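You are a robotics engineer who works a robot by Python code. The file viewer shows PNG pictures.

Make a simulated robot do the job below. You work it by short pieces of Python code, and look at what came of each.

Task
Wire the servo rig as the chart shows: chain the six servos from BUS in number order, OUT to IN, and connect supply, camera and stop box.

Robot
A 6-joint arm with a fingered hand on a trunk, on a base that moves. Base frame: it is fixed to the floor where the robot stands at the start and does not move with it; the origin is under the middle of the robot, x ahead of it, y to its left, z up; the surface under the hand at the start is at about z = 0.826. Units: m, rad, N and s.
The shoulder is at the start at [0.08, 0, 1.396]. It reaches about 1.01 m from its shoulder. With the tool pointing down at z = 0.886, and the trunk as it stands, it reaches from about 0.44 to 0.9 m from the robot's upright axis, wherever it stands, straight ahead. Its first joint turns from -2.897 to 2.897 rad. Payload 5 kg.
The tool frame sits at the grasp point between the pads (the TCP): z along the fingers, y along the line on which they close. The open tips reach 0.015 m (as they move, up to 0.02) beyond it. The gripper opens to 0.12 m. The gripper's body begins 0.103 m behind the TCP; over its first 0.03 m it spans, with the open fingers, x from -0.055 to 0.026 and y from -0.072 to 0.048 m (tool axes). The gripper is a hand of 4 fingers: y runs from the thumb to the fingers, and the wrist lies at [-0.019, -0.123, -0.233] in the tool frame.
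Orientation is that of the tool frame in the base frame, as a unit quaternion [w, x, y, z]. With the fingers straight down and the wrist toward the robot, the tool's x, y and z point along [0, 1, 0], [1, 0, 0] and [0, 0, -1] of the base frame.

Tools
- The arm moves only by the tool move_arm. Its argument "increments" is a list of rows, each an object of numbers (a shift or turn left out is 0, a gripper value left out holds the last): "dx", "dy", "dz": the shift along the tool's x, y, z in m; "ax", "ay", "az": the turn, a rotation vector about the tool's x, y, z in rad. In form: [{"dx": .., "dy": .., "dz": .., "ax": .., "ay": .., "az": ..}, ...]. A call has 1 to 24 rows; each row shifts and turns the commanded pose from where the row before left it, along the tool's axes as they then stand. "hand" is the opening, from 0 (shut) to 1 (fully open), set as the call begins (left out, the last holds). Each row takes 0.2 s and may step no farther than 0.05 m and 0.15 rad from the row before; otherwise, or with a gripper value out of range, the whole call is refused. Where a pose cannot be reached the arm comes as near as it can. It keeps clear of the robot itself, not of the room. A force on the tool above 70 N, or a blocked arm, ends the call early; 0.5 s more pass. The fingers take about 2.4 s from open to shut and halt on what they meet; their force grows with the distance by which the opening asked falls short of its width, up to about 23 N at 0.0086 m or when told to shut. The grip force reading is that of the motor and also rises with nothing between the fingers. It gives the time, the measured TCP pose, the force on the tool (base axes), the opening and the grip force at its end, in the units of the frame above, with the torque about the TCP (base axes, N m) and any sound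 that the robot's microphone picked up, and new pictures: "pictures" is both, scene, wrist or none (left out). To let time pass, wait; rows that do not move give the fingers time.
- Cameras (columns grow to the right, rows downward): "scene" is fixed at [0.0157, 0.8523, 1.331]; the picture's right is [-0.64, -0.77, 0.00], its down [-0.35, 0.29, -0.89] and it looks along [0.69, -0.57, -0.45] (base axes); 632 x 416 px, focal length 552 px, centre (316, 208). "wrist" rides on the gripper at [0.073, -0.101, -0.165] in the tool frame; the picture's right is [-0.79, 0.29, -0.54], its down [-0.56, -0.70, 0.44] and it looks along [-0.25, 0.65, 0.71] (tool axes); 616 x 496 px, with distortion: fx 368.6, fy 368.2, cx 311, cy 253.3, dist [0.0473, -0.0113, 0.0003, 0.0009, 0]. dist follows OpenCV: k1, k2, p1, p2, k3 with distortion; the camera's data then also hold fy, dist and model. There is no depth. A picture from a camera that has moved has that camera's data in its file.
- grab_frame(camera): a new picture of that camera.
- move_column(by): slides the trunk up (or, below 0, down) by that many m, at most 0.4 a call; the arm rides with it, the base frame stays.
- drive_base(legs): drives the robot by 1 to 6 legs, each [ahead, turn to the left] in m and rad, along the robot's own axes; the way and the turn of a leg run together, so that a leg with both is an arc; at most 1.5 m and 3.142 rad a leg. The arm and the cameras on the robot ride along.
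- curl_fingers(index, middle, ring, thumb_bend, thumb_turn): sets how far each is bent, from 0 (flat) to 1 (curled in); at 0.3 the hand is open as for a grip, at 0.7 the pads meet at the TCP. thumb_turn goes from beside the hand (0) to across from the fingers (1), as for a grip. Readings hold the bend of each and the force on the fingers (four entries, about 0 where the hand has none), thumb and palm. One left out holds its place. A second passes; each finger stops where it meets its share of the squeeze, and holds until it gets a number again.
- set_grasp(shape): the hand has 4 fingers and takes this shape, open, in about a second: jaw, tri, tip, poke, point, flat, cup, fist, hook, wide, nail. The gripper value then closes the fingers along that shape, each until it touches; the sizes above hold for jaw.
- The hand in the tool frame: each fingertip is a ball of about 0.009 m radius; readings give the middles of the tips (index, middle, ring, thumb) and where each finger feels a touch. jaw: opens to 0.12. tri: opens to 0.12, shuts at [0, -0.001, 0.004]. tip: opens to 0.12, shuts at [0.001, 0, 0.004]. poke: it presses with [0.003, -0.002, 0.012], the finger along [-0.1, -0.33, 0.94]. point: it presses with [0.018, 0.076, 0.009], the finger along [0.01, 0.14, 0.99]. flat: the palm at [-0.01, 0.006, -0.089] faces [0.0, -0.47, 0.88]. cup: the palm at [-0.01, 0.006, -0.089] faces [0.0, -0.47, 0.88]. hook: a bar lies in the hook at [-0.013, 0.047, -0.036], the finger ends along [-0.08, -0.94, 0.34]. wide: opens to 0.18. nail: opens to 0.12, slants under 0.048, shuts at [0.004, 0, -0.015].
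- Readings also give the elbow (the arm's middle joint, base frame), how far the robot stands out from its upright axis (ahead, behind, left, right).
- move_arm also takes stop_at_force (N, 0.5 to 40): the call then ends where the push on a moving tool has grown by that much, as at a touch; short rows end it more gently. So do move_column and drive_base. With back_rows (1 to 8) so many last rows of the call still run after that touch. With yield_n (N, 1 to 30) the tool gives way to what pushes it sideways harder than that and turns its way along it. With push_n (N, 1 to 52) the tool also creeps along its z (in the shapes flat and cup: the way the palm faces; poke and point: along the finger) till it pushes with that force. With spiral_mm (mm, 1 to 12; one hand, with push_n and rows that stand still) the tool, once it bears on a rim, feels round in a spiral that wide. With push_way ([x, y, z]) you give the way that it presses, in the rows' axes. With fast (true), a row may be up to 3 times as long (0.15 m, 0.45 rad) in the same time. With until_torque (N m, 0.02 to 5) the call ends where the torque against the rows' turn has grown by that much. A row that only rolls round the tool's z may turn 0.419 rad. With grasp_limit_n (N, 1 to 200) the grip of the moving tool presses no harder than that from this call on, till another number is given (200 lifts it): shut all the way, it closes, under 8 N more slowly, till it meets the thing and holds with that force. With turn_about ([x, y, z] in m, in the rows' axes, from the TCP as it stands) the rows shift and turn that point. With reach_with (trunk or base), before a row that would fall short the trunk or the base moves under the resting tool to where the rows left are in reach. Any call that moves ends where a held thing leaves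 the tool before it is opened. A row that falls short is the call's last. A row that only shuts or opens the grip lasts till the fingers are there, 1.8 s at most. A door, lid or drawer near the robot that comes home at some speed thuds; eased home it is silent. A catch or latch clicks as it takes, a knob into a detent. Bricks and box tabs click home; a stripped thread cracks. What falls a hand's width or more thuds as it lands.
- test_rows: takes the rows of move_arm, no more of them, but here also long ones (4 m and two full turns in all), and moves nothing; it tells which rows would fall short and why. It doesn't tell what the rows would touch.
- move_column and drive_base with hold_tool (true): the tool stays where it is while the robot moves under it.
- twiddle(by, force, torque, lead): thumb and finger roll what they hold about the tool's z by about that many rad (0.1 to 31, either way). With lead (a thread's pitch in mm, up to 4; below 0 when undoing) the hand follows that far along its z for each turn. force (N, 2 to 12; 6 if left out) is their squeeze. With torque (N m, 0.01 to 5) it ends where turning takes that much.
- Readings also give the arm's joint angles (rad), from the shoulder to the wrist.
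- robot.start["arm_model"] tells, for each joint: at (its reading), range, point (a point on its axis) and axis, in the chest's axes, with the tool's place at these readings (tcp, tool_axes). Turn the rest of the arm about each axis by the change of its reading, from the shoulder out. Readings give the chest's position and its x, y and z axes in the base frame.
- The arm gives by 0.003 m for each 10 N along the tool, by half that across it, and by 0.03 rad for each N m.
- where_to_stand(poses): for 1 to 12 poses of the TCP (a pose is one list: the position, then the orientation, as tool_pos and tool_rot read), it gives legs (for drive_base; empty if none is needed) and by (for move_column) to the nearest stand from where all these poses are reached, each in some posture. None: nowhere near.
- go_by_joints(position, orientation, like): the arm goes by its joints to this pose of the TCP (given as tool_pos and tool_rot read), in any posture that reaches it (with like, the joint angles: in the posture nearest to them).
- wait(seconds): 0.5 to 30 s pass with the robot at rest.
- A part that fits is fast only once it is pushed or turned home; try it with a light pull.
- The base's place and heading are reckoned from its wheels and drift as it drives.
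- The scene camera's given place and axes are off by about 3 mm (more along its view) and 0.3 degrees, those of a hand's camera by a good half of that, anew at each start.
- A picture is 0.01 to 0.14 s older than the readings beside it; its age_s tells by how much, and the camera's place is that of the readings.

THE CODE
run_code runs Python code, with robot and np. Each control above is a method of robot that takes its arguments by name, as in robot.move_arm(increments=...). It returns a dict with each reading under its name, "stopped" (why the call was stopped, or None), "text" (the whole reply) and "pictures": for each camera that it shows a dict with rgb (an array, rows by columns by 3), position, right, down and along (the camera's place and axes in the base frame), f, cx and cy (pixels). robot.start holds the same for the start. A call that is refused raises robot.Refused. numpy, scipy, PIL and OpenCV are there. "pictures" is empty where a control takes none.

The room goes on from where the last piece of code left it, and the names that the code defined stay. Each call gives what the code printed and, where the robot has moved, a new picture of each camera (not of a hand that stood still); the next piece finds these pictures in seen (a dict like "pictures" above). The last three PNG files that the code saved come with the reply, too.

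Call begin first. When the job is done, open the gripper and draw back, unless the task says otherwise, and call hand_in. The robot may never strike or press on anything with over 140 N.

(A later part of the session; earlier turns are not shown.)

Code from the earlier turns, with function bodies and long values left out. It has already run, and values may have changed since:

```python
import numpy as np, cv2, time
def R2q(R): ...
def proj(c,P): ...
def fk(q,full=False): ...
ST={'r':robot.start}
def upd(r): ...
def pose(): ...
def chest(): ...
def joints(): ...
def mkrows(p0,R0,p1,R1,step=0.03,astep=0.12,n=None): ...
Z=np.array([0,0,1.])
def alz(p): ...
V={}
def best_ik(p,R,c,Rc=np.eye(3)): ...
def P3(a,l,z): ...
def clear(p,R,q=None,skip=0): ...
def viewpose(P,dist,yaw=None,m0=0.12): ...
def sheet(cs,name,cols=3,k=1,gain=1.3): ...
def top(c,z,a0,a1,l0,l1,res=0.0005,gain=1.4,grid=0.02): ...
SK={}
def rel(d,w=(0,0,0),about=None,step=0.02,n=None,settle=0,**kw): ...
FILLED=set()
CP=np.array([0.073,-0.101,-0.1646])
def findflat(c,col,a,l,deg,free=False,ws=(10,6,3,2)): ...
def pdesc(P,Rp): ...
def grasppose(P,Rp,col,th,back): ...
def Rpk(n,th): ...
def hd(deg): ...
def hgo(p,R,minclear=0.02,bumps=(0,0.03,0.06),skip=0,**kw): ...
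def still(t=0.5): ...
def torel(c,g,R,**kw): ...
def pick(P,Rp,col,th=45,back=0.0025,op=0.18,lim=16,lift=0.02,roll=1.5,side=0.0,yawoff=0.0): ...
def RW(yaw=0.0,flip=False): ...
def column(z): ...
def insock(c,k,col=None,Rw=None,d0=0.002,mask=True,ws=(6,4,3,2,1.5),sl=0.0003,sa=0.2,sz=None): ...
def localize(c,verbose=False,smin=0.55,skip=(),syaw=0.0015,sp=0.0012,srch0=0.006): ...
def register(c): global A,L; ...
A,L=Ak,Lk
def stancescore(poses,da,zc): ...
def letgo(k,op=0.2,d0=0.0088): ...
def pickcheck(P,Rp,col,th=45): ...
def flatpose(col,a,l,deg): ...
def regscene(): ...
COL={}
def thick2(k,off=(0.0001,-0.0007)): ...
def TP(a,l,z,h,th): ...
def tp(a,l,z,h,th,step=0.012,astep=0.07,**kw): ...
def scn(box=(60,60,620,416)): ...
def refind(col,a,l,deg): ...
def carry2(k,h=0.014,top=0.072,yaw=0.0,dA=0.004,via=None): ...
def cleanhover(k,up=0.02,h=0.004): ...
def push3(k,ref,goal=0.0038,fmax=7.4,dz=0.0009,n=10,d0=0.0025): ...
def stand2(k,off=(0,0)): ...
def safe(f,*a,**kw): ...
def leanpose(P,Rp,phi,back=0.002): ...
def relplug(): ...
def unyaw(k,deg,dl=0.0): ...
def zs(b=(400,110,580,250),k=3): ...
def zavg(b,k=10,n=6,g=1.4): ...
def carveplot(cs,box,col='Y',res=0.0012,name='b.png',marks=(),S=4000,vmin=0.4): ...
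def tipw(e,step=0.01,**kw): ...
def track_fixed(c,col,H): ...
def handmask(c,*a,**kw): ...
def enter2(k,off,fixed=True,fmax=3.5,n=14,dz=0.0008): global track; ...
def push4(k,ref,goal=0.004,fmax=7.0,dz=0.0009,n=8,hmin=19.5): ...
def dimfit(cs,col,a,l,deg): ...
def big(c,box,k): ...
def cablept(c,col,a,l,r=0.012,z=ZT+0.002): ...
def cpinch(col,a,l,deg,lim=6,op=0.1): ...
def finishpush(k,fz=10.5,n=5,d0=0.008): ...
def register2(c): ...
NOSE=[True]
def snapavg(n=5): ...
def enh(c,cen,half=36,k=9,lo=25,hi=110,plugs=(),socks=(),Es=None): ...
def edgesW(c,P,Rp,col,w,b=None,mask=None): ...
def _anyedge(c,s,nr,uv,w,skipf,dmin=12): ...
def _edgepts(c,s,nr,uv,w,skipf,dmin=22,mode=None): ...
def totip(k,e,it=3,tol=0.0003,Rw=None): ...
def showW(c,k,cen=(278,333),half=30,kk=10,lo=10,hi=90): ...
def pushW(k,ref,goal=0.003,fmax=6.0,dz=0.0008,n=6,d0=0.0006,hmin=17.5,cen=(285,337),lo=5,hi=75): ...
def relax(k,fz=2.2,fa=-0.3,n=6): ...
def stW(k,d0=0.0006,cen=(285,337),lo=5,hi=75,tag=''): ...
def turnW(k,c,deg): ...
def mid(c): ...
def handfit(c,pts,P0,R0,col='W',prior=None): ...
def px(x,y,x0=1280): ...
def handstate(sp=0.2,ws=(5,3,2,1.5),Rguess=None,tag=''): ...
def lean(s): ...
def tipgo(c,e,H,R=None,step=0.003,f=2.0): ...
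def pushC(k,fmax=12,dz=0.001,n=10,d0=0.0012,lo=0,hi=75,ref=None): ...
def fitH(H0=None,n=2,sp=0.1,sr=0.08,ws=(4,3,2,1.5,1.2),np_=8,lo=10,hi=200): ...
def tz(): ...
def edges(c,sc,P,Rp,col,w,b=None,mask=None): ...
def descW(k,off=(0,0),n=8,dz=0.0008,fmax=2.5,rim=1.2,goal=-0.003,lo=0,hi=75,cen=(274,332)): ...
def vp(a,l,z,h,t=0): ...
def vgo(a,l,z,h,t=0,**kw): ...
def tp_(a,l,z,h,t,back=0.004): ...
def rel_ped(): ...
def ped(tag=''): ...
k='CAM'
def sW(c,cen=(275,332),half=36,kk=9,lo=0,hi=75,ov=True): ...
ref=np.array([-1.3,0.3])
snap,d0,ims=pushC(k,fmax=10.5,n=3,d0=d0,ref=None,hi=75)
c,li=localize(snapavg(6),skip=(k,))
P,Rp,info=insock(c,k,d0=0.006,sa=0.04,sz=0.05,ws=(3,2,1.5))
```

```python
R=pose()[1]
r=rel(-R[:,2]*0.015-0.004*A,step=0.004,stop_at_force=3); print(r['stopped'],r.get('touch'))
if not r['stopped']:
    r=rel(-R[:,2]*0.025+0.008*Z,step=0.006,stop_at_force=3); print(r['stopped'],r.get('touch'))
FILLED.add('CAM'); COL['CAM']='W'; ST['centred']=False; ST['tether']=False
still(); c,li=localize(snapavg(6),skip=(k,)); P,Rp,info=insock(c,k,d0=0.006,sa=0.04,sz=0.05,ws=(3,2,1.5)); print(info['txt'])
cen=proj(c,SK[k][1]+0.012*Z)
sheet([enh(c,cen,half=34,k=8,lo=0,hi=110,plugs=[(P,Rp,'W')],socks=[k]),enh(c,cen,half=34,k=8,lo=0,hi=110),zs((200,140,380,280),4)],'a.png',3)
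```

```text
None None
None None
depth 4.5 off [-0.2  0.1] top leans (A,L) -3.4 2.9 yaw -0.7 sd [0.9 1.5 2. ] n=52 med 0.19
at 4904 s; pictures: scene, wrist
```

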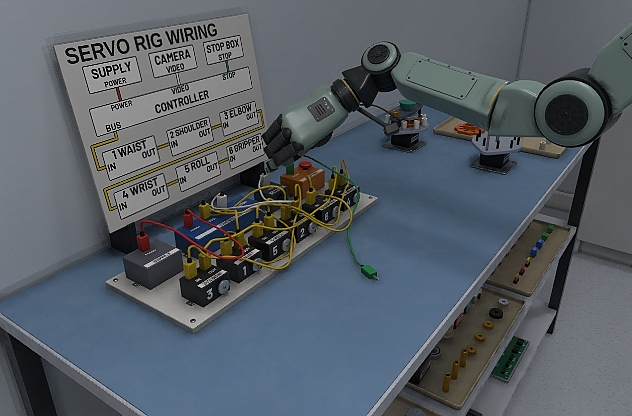

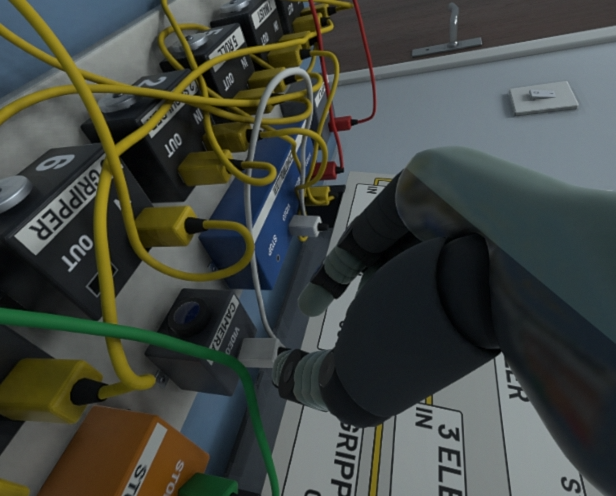

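```python
r=rel(0.02*Z-0.01*A,step=0.008,stop_at_force=3); r=rel(0.045*L+0.005*Z,step=0.01,stop_at_force=3); still()
c,li=localize(snapavg(8),skip=(k,)); ims=[]; ims2=[]
for kk in ('CAM','VIDEO'):
    P,Rp,info=insock(c,kk,col='W',Rw=RW(0),d0=0.006,sa=0.03,sz=0.04,ws=(3,2,1.5)); print(kk,info['txt'])
    cen=proj(c,SK[kk][1]+0.012*Z); ims.append(enh(c,cen,half=30,k=8,lo=0,hi=130,plugs=[(P,Rp,'W')],socks=[kk])); ims2.append(enh(c,cen,half=30,k=8,lo=0,hi=130))
sheet(ims+ims2,'a.png',4)
```

```text
CAM depth 5.0 off [-0.1 -0.1] top leans (A,L) -0.0 5.6 yaw -0.7 sd [0.5 1.4 1. ] n=63 med 0.10
VIDEO depth 5.6 off [ 0.1 -0.2] top leans (A,L) 2.0 -4.0 yaw -0.2 sd [1.  1.2 2. ] n=43 med 0.17
at 4909 s; pictures: scene, wrist, a.png
```

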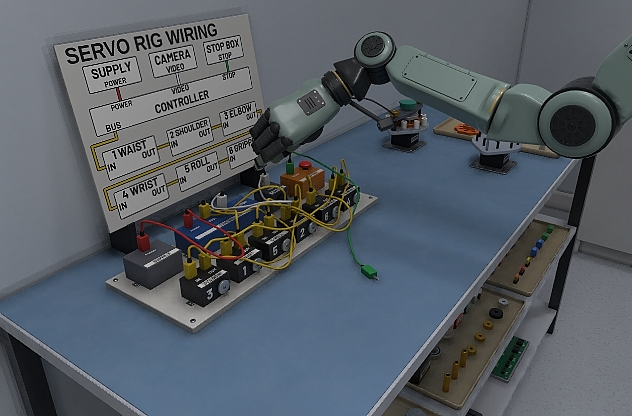

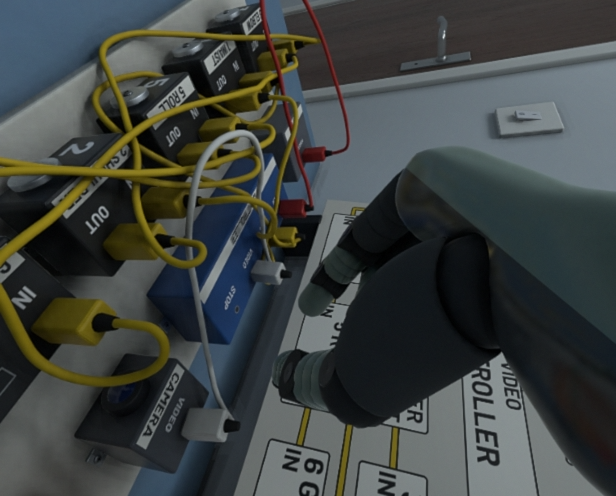

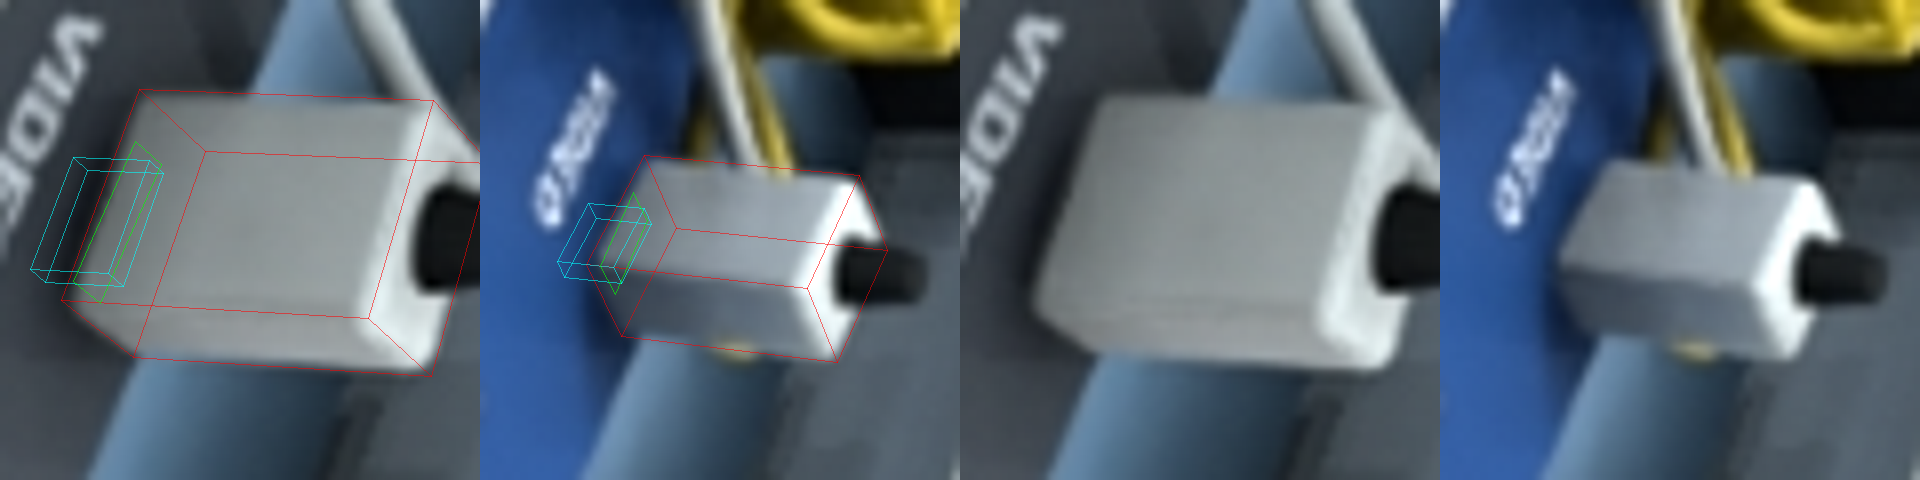

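```python
cA=c
hgo(P3(0.83,0.10,0.99),Rpk(hd(160),np.radians(-42)))
R=Rpk(hd(125),np.radians(-50)); 
# camera pose for a wanted tool pose
def camof(p,R): return p+R@CP
for p in (P3(0.85,0.07,0.96),P3(0.85,0.05,0.96)):
    print(alz(camof(p,R)),clear(p,R,None,0),stancescore([(p,R)],0,chest()[0][2]))
hgo(P3(0.845,0.06,0.97),R); still()
c,li=localize(snapavg(8),skip=()); cB=c; ims=[]; ims2=[]
for kk in ('CAM','VIDEO'):
    P,Rp,info=insock(c,kk,col='W',Rw=RW(0),d0=0.006,sa=0.03,sz=0.04,ws=(3,2,1.5)); print(kk,info['txt'])
    cen=proj(c,SK[kk][1]+0.012*Z); ims.append(enh(c,cen,half=30,k=8,lo=0,hi=150,plugs=[(P,Rp,'W')],socks=[kk])); ims2.append(enh(c,cen,half=30,k=8,lo=0,hi=150))
sheet(ims+ims2,'a.png',4)
```

```text
[0.668  0.1538 1.0099] (0.07242884956125385, (4, 0)) 0.8697688001053856
[0.668  0.1338 1.0099] (0.07242884956125385, (4, 0)) 0.851494549465077
CAM depth 5.3 off [0.  0.3] top leans (A,L) 1.4 4.2 yaw 3.1 sd [0.6 1.5 1.2] n=51 med 0.14
VIDEO depth 7.9 off [ 0.1 -0.1] top leans (A,L) 0.5 -1.8 yaw 3.8 sd [0.6 1.7 1.1] n=52 med 0.62
at 4912 s; pictures: scene, wrist, a.png
```

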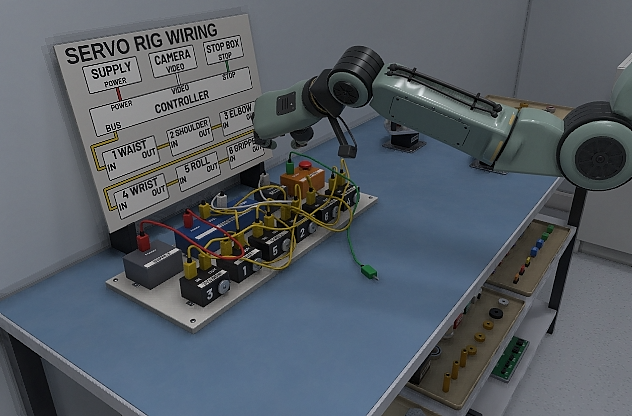

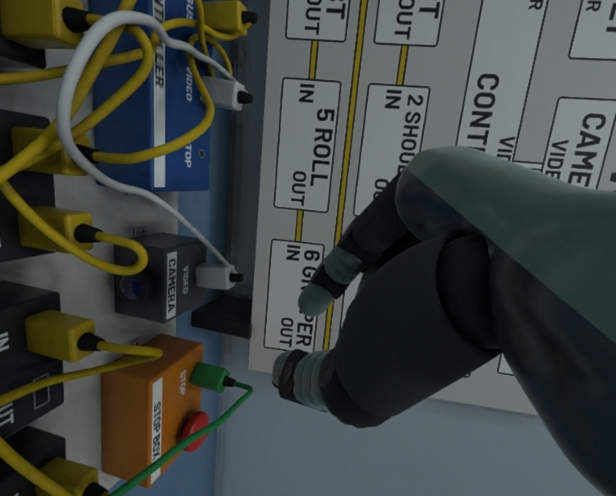

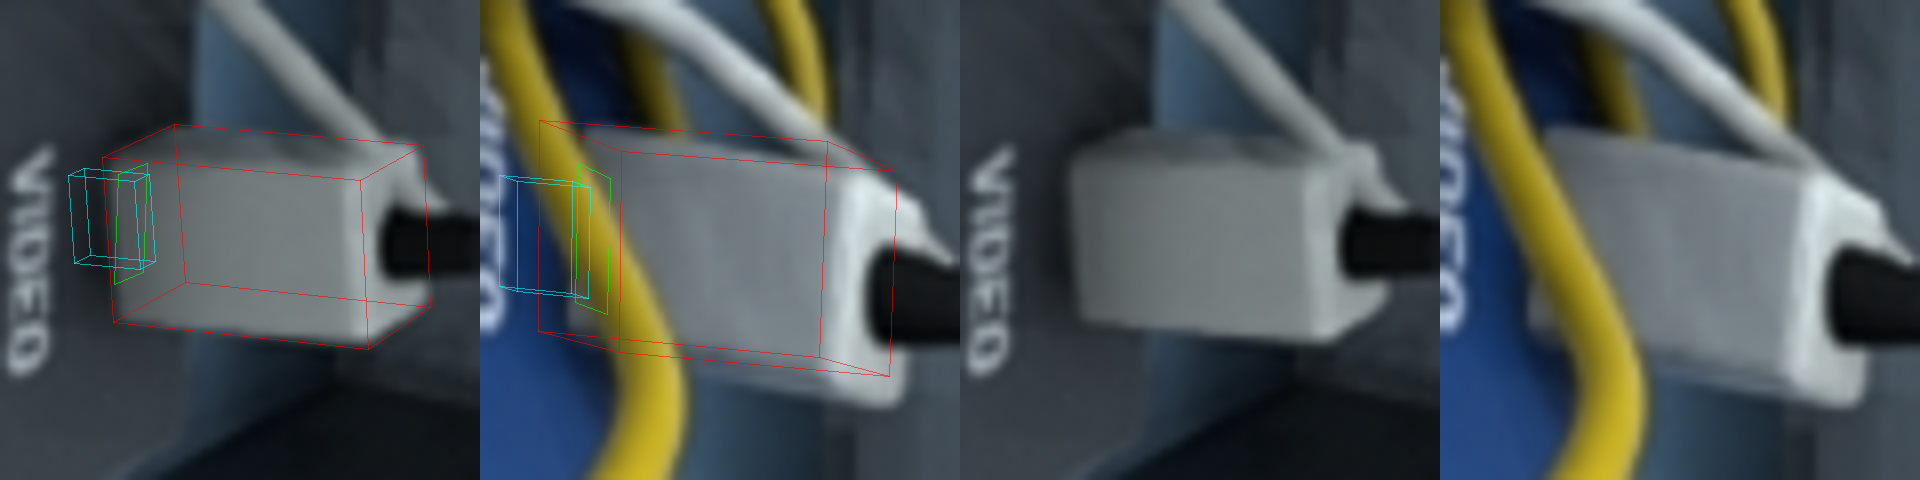

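```python
R=Rpk(hd(150),np.radians(-42)); VW={}
for kk in ('CAM','VIDEO'):
    g=SK[kk][1]+P3(-0.012,-0.03,0.085)
    print(clear(g,R,None,0),alz(camof(g,R)))
    hgo(g,R); still(); c,li=localize(snapavg(2)); torel(c,g,R,settle=2); still(); c,li=localize(snapavg(12)); VW[kk]=c; print(alz(c['tool'][0]-g)*1000,li['n'])
ims=[];ims2=[]
for kk in ('CAM','VIDEO'):
    c=VW[kk]; P,Rp,info=insock(c,kk,col='W',Rw=RW(0),d0=0.0058,sa=0.05,sz=0.04,ws=(3,2,1.5)); print(kk,info['txt'])
    cen=proj(c,SK[kk][1]+0.009*Z); Pn=SK[kk][1]+Z*(0.0125+0.0005)
    ims.append(enh(c,cen,half=36,k=10,lo=0,hi=150,plugs=[(Pn,RW(0),'W')],socks=[kk])); ims2.append(enh(c,cen,half=36,k=10,lo=0,hi=150))
sheet(ims+ims2,'a.png',2)
```

```text
(0.06192365884415655, (5, 1)) [0.6838 0.0293 1.0305]
[ 0.5292  0.2493 -0.4354] 9
(0.06909670597825147, (4, 0)) [0.6838 0.1544 1.0305]
[0.488  0.581  0.5934] 8
CAM depth 5.1 off [-0.1 -0. ] top leans (A,L) 0.6 6.0 yaw -1.5 sd [0.6 2.  1.1] n=54 med 0.10
VIDEO depth 5.3 off [-0.1 -0.5] top leans (A,L) 0.7 -3.6 yaw -4.0 sd [0.6 2.2 1.1] n=54 med 0.26
at 4919 s; pictures: scene, wrist, a.png
```

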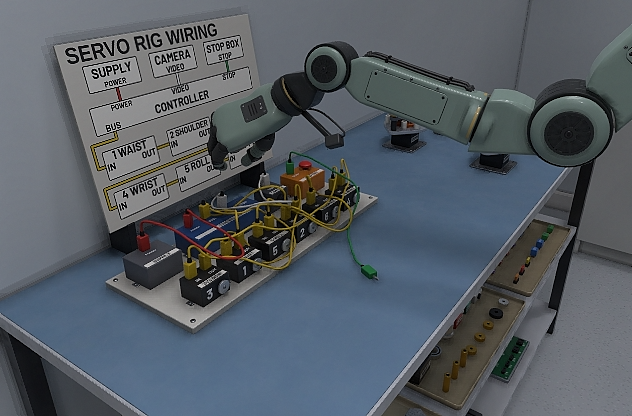

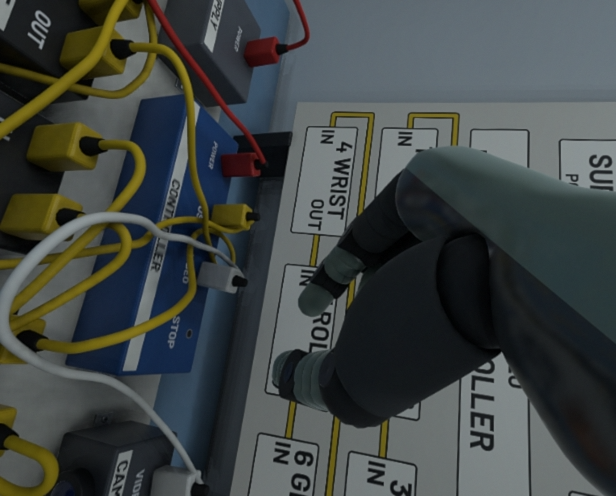

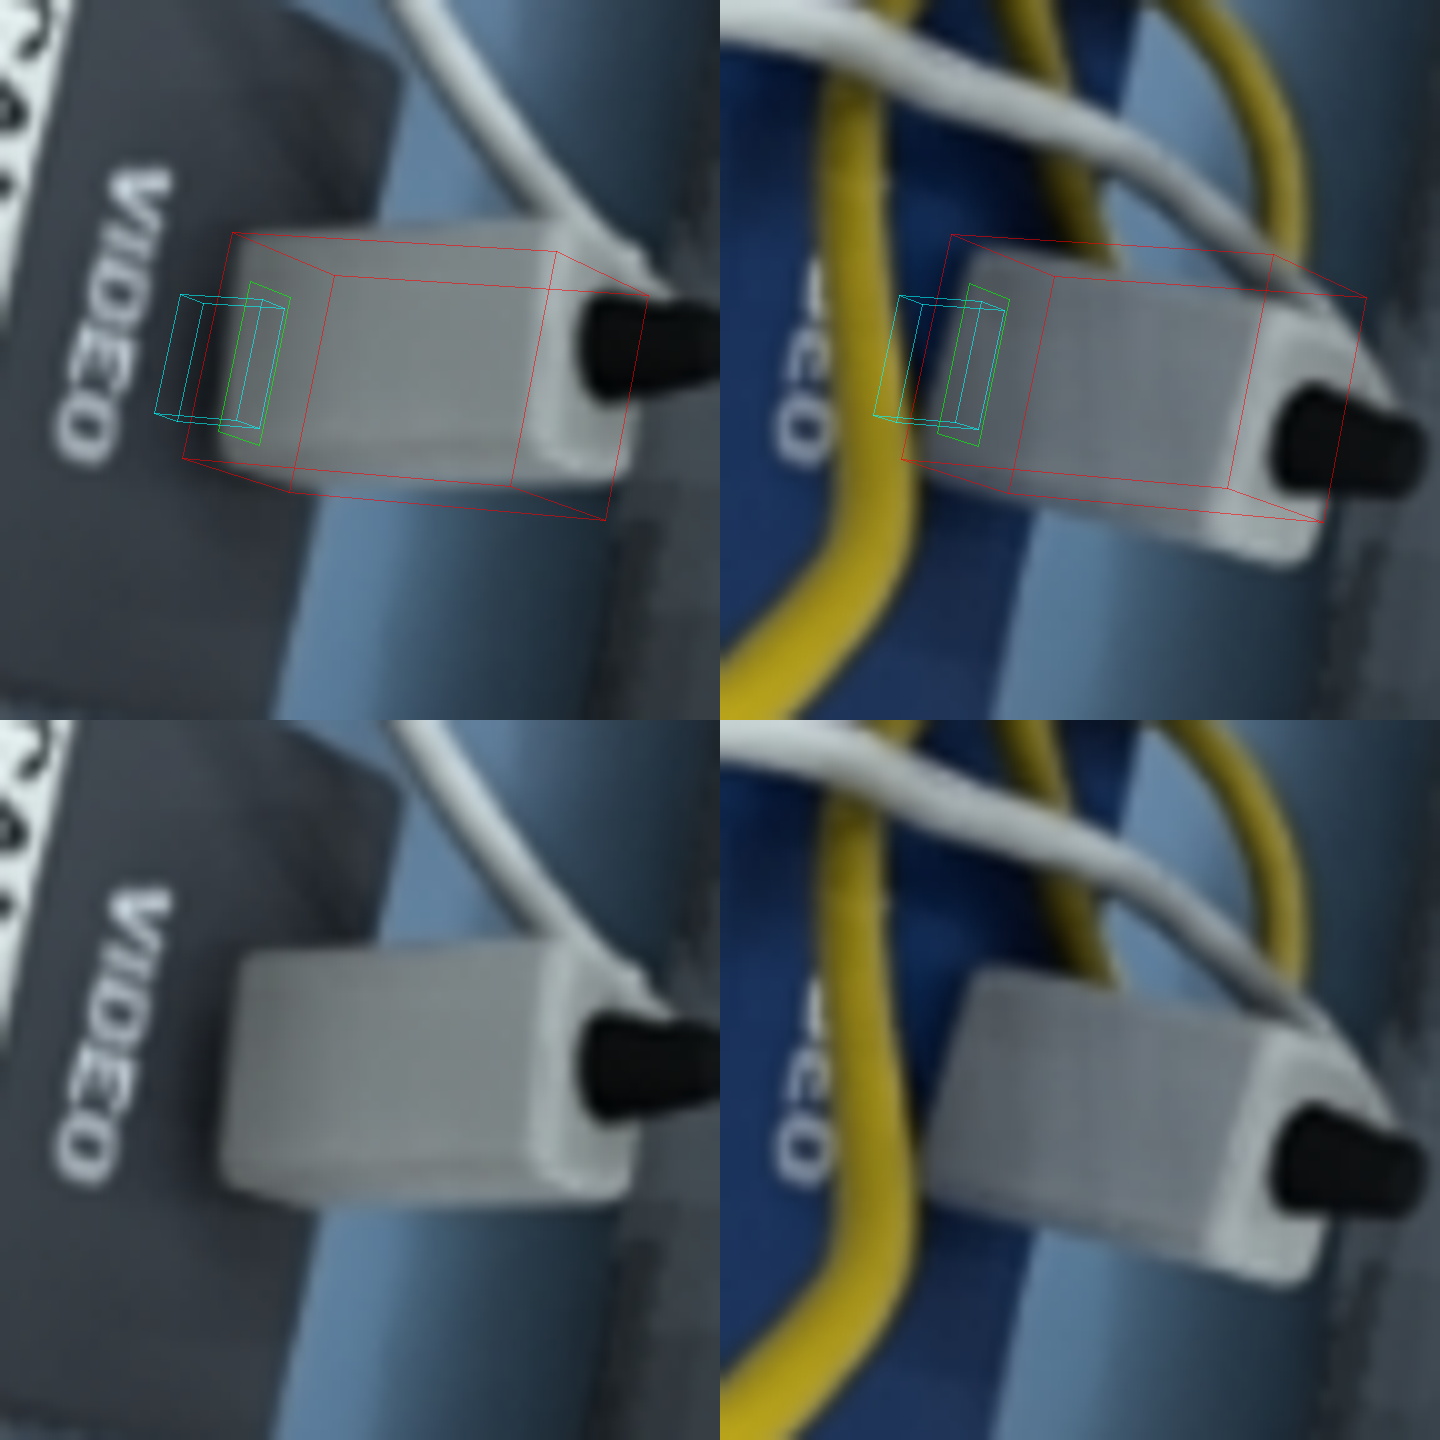

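```python
hgo(P3(0.76,0.14,1.0),Rpk(hd(130),np.radians(-30)))
p,R=viewpose(P3(0.70,0.02,0.85),0.33); hgo(p,R); still(); c=snapavg(2); register(c); V['s2']=c
top(c,0.85,0.56,0.94,-0.12,0.26,res=0.0004).save('a.png')
```

```text
loc [ 0.5 -0.3 -0.7] rot [-0.3  0.4  0.3] sd [0.2  0.18 0.29] n 24 med err 0.09 max 0.73
<string>:12: RuntimeWarning: invalid value encountered in power
<string>:12: RuntimeWarning: invalid value encountered in cast
at 4925 s; pictures: scene, wrist, a.png
```

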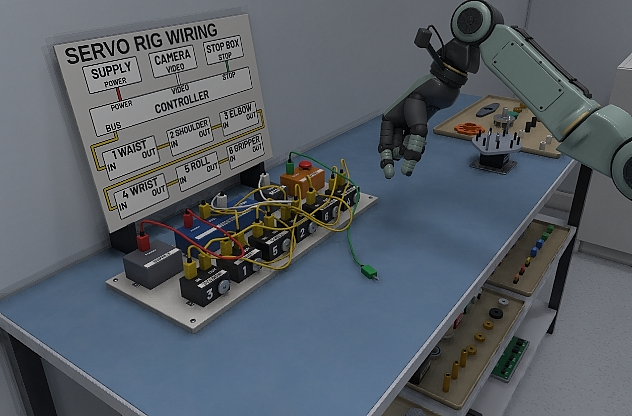

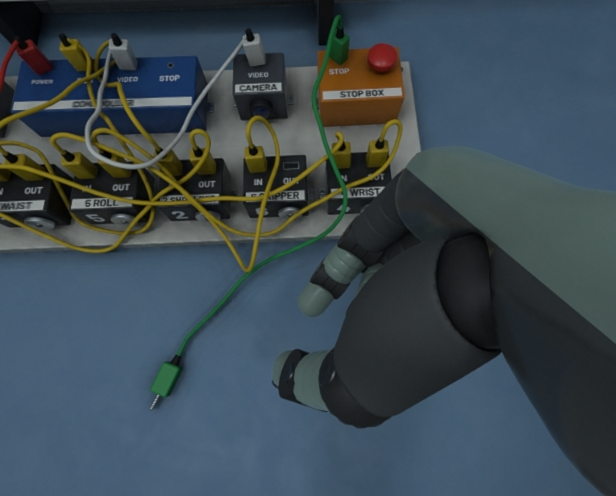

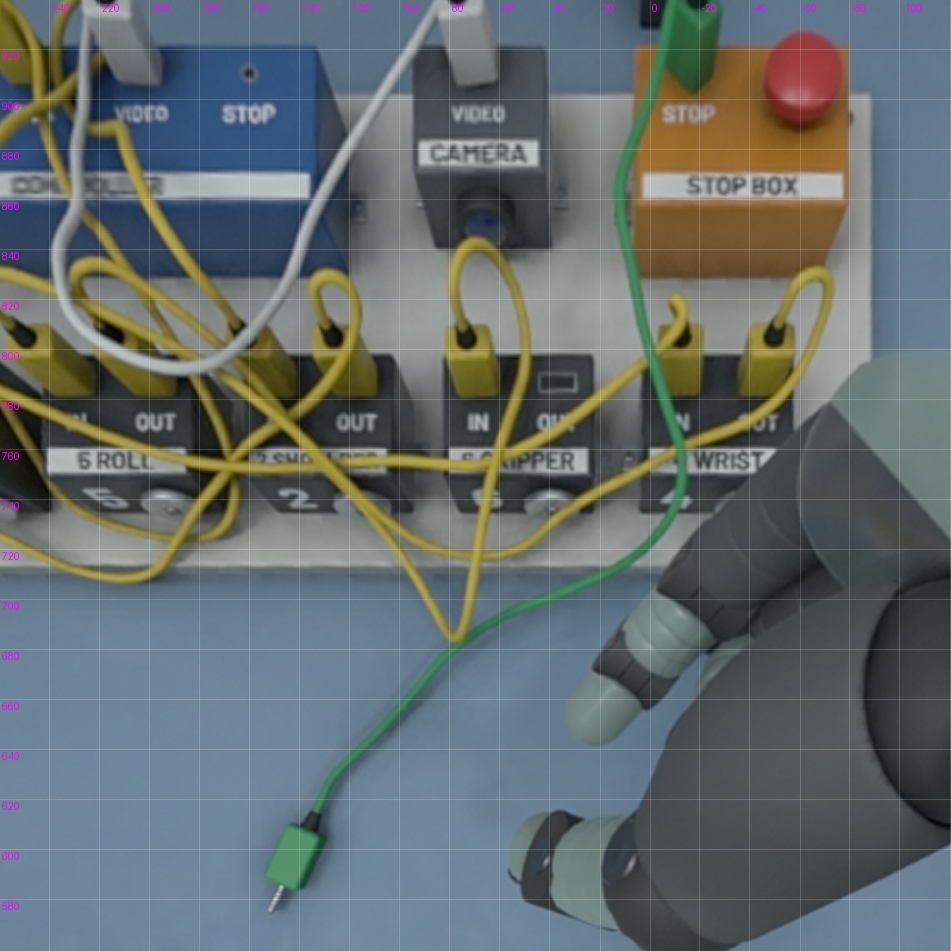

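```python
NOSE[0]=False
P,Rp,info=findflat(c,'G',0.598,0.151,154); print(pdesc(P,Rp),info['n'],info['med'],chest()[0][2])
pickcheck(P,Rp,'G',45)
ims=pick(P,Rp,'G',th=45,back=0.004,lim=7,lift=0.015); ST['tether']=True
print(ST['r']['finger forces'])
sheet(ims,'a.png',2)
```

```text
A 0.5972 L 0.1518 z 0.8262 deg 154.4 53 0.36713421406893004 1.4318
clear 0.0103 (3, 8) 0.013 (3, 3) reach [-0.04, 0.27, 0.26]
pre A 0.5991 L 0.1502 z 0.8263 deg 155.1 64 0.12 0.94
out of reach, approached as far as the arm can: row 1 (row 1: joint 3 at its end (1 is at the shoulder); short by 0.008 m and 0.0 rad)
out of reach, approached as far as the arm can: row 1 (row 1: joint 3 at its end (1 is at the shoulder); short by 0.008 m and 0.0 rad)
press z 0.8466 F [ 0.1 -0.4  0. ] ff [0.0, 0.0, 0.0, 0.0] w 0.0204 tips [0.0009, 0.0204, 0.0055] [0.0005, -0.0209, 0.0022] []
Traceback (most recent call last):
  File "code483", line 5, in <module>
    ims=pick(P,Rp,'G',th=45,back=0.004,lim=7,lift=0.015); ST['tether']=True
RuntimeError: fingers stand high 0.0232
at 4936 s; pictures: scene, wrist, a.png
```

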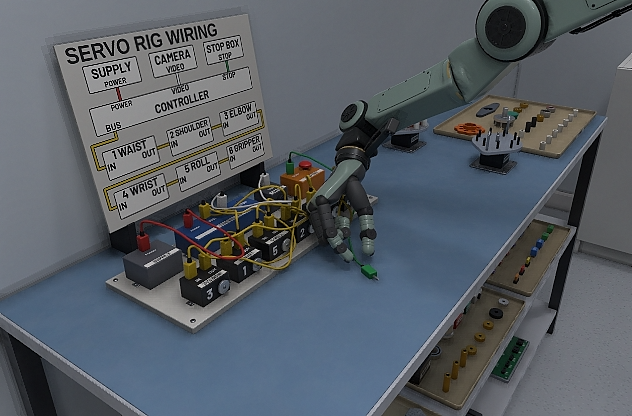

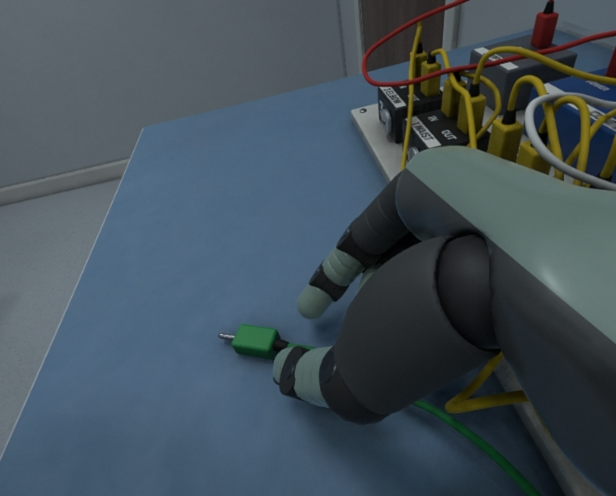

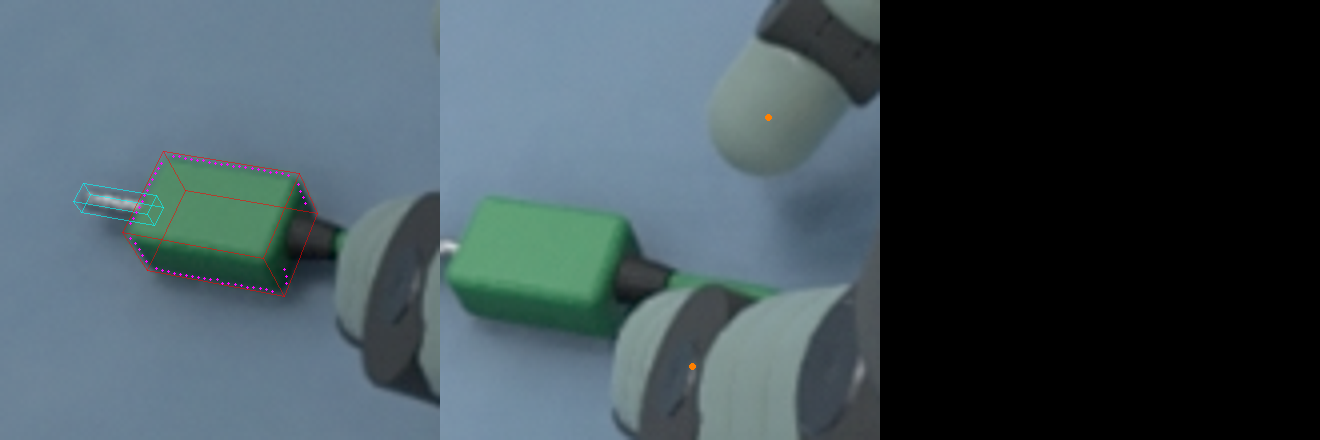

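```python
print(joints(),alz(pose()[0]),chest()[0][2],alz(still()))
r=rel(0.03*Z-0.02*A,n=1,settle=1); print(r['text'].split('\n')[0],joints(),alz(pose()[0]))
```

```text
[ 0.084  0.904  0.     0.124  0.864 -1.546 -1.194] [0.6337 0.1365 0.8466] 1.4282 [ 0.0945 -0.4466 -0.3   ]
out of reach, approached as far as the arm can: row 1 (row 1: joint 3 at its end (1 is at the shoulder); short by 0.03 m and 0.0 rad)
time: 4937.1 [ 0.086  0.955  0.     0.019  0.866 -1.513 -1.236] [0.631  0.1352 0.8496]
at 4937 s; pictures: scene, wrist
```

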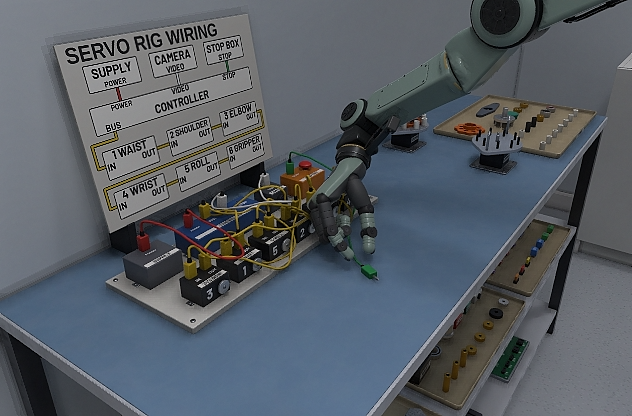

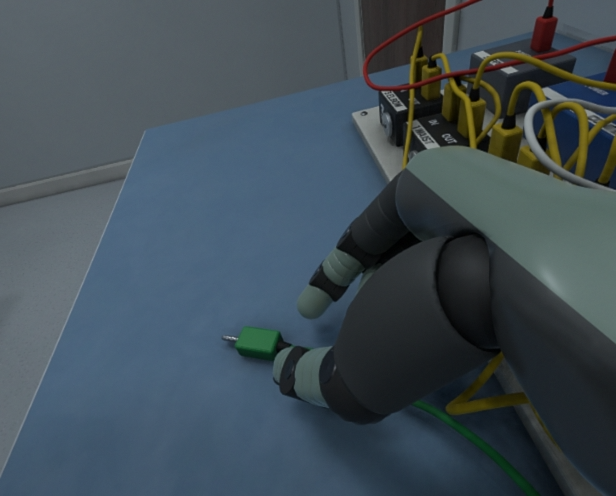

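```python
r=upd(robot.move_column(by=0.11,stop_at_force=4)); print(r['stopped'],joints(),alz(pose()[0]),chest()[0][2])
p,R=pose(); p1=p+0.03*Z-0.03*A; cc,Rc=chest(); m,q=best_ik(p1,R,cc,Rc); print(m,q)
print(robot.test_rows(increments=mkrows(p,R,p1,R,0.05,0.1,1))['text'])
# distance shoulder-wrist against the elbow angle
for q3 in (0,0.05,0.1,0.15,0.2,0.3,0.5):
    qq=joints().copy(); qq[3]=q3; pts=fk(qq,True)[2]; print(q3,np.linalg.norm(pts[4]-pts[1]).round(5))
```

```text
None [ 0.086  0.953  0.     0.021  0.866 -1.513 -1.234] [0.6318 0.1356 0.9606] 1.5391
0.1733498440707153 [ 0.0891  0.561   0.      0.9071  0.9059 -1.8338 -0.8541]
would fall short: row 1 (row 1: joint 3 at its end (1 is at the shoulder); short by 0.042 m and 0.0 rad; another posture of the arm reaches the last pose; with reach_with the robot looks for a place from which the rows are in reach)
fingertips at the last pose, as now bent (base frame): [[0.535, 0.324, 0.987], [0.582, 0.293, 1.021], [0.604, 0.286, 1.013], [0.531, 0.283, 0.988]]
0 0.74705
0.05 0.74876
0.1 0.74999
0.15 0.75077
0.2 0.75107
0.3 0.75029
0.5 0.74315
at 4945 s; pictures: scene, wrist
```

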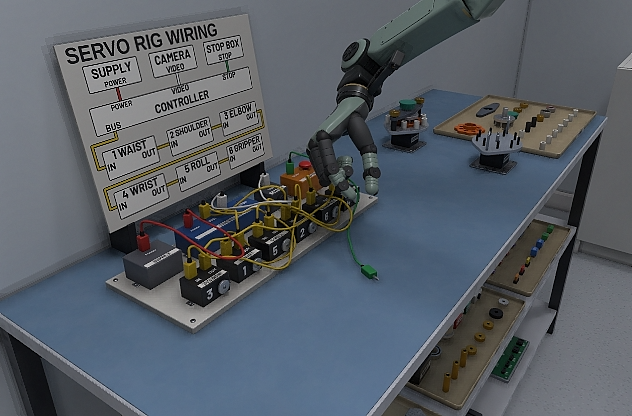

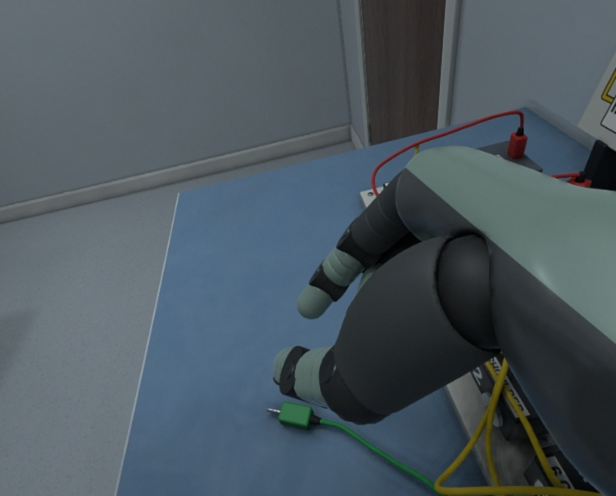

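```python
q0=joints(); out=[]
for s in np.linspace(0,1,7):
    f=fk(q0+(q-q0)*s); pp=cc+Rc@f[0]; RR=Rc@f[1]; out.append((alz(pp).round(3),round(clear(pp,RR,None,0)[0],3)))
print(out)
if min(o[1] for o in out)>0.06:
    r=upd(robot.go_by_joints(position=[float(x) for x in p1],orientation=[float(x) for x in R2q(R)],like=[float(x) for x in q])); print(r['stopped'],joints(),alz(pose()[0]),chest()[0][2])
```

```text
[(array([0.632, 0.135, 0.96 ]), 0.096), (array([0.637, 0.136, 0.961]), 0.096), (array([0.637, 0.137, 0.964]), 0.098), (array([0.634, 0.137, 0.968]), 0.103), (array([0.627, 0.137, 0.974]), 0.111), (array([0.616, 0.136, 0.982]), 0.122), (array([0.602, 0.136, 0.991]), 0.136)]
None [ 0.091  0.564  0.     0.904  0.909 -1.833 -0.855] [0.6026 0.1366 0.9899] 1.5385
at 4947 s; pictures: scene, wrist
```

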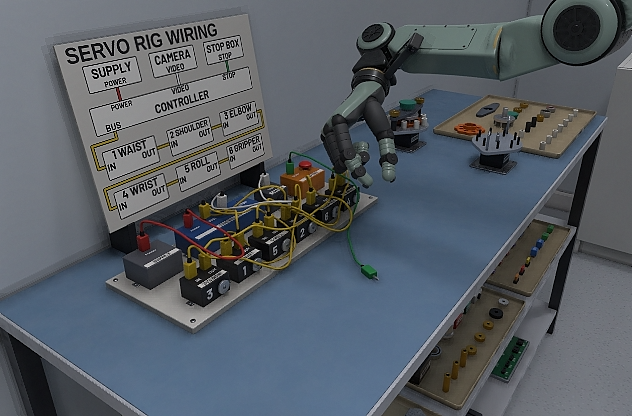

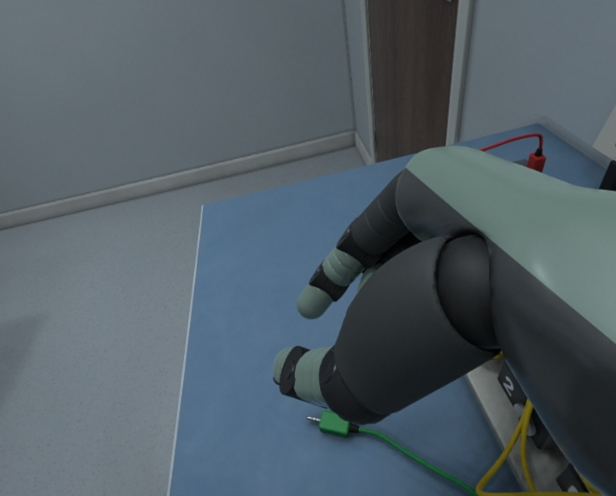

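```python
P,Rp=flatpose('G',0.5991,0.1502,155); g,R,n=grasppose(P,Rp,'G',np.radians(45),0.004)
for zc in (1.36,1.38,1.40,1.42):
    print(zc,[round(float(stancescore([(pp,R)],0,zc)),2) for pp in (g,g-0.045*n+0.03*Z,g-0.045*n+0.075*Z,g+0.02*Z,g+0.03*Z-0.05*L)])
r=upd(robot.move_column(by=-0.08)); column(1.395); print(alz(pose()[0]))
```

```text
1.36 [0.15, 0.14, 0.06, 0.11, 0.03]
1.38 [0.19, 0.19, 0.09, 0.15, 0.07]
1.4 [0.24, 0.26, 0.13, 0.19, 0.11]
1.42 [0.3, 0.1, 0.18, 0.24, 0.16]
chest z 1.3954 [0.091, 0.539, 0.0, 1.133, 0.965, -1.955, -0.679]
[0.6025 0.1363 0.9117]
at 4950 s; pictures: scene, wrist
```

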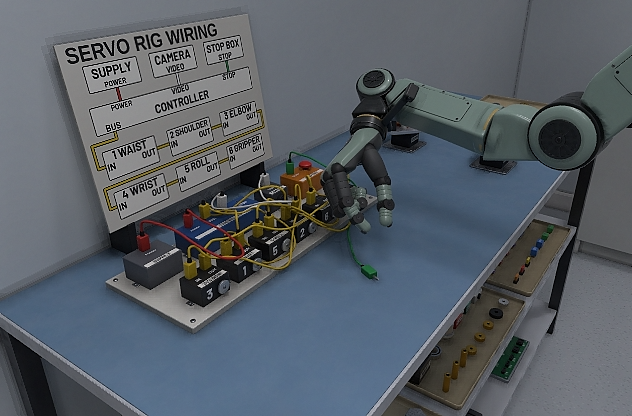

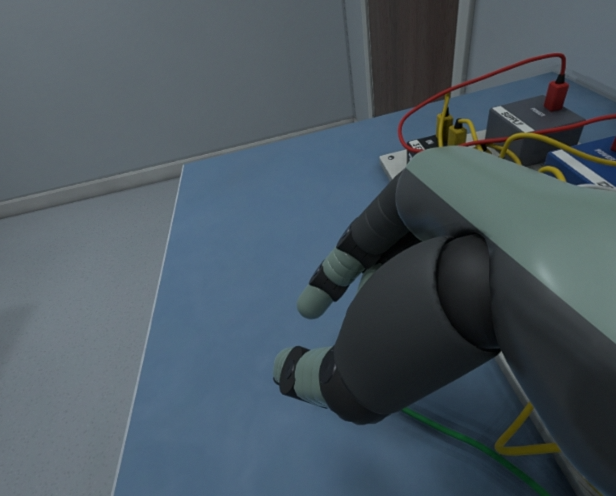

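```python
ims=pick(P,Rp,'G',th=45,back=0.004,lim=7,lift=0.015); ST['tether']=True
print(ST['r']['finger forces'],joints())
sheet(ims,'a.png',2)
```

```text
pre A 0.5982 L 0.1504 z 0.8263 deg 155.1 66 0.07 0.97
STOPPED: stopped in row 10: the force on the tool changed by as much as was asked; t
press z 0.8349 F [0.3 0.2 2. ] ff [2.2, 0.0, 0.0, 1.7] w 0.0204 tips [0.0023, 0.0173, 0.0039] [0.0009, -0.0168, 0.003] ['touch: [[-0.0056, 0.0169, 0.0128], -, -, [-0.0065, -0.0168, 0.0125]]']
held z 0.8513 F [ 0.2 -0.1 -0. ] ff [2.3, 0.0, 0.1, 2.3] w 0.0161 tips [0.0023, 0.0162, 0.0046] [0.001, -0.0166, 0.0027] ['touch: [[0.001, 0.0085, 0.0048], -, -, [0.0, -0.0072, 0.0039]]']
in hand: centre [-0.2  1.3 11.9] pitch 45.7 w [-0.057 -0.998  0.036] pinch at(n,w,t) [-4.7  0.   5.7] n=34 med 0.09 inl 0.97
[2.4, 0.0, 0.0, 0.0, 2.4, 0.0] [ 0.058  0.578  0.     0.901  0.894 -1.831 -0.829]
at 4965 s; pictures: scene, wrist, a.png
```

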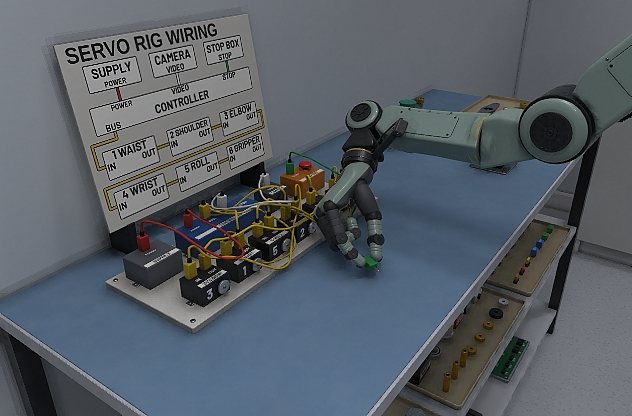

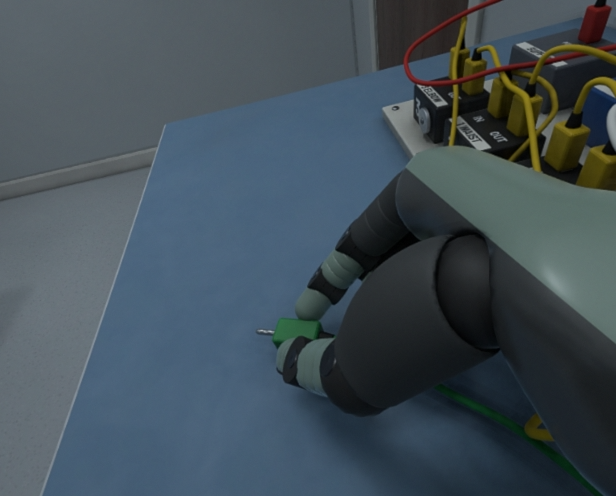

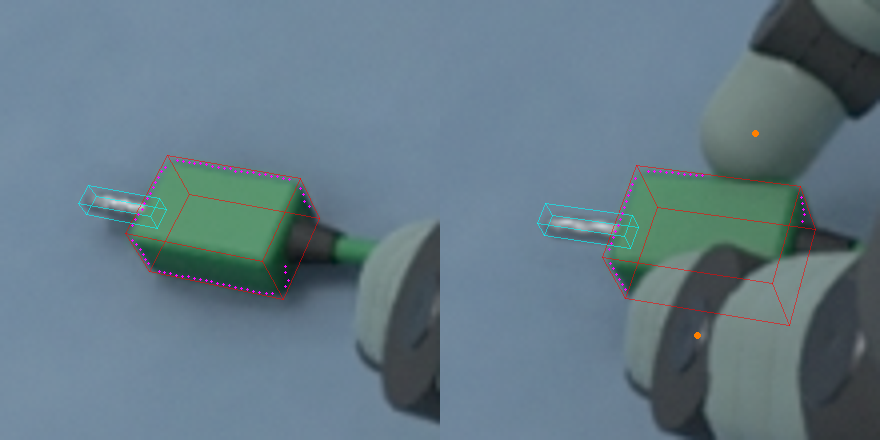

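```python
NOSE[0]=True
H,c,ym,im=fitH(sp=0.04); ST['H']=H; HG=H
anc=P3(0.8895,-0.014,0.915); ims=[]
for w in ((0.590,0.115,0.85,155,38),(0.585,0.085,0.875,155,28),(0.595,0.075,0.94,155,10)):
    s=float(stancescore([vp(*w)],0,chest()[0][2])); print(round(s,2))
    if s<0.05: break
    vgo(*w); ims.append(zs((240,120,440,300),3))
sheet(ims,'a.png',3); sheet([im],'b.png',1)
```

```text
in hand: centre [-0.6  1.9 13.1] pitch 44.9 w [-0.069 -0.994  0.089] pinch at(n,w,t) [-5.3  0.   6.8] n=52 med 0.18 inl 0.77
in hand: centre [-0.6  1.9 13.1] pitch 45.1 w [-0.07  -0.993  0.092] pinch at(n,w,t) [-5.4  0.   6.8] n=52 med 0.20 inl 0.77
0.13
(0.59, 0.115, 0.85, 155, 38) F [-0.2  0.1 -0.1] ff 2.1 chord 0.333 None
0.08
(0.585, 0.085, 0.875, 155, 28) F [ 0.3  0.1 -0.4] ff 2.3 chord 0.323 None
0.05
at 4971 s; pictures: scene, wrist, a.png, b.png
```

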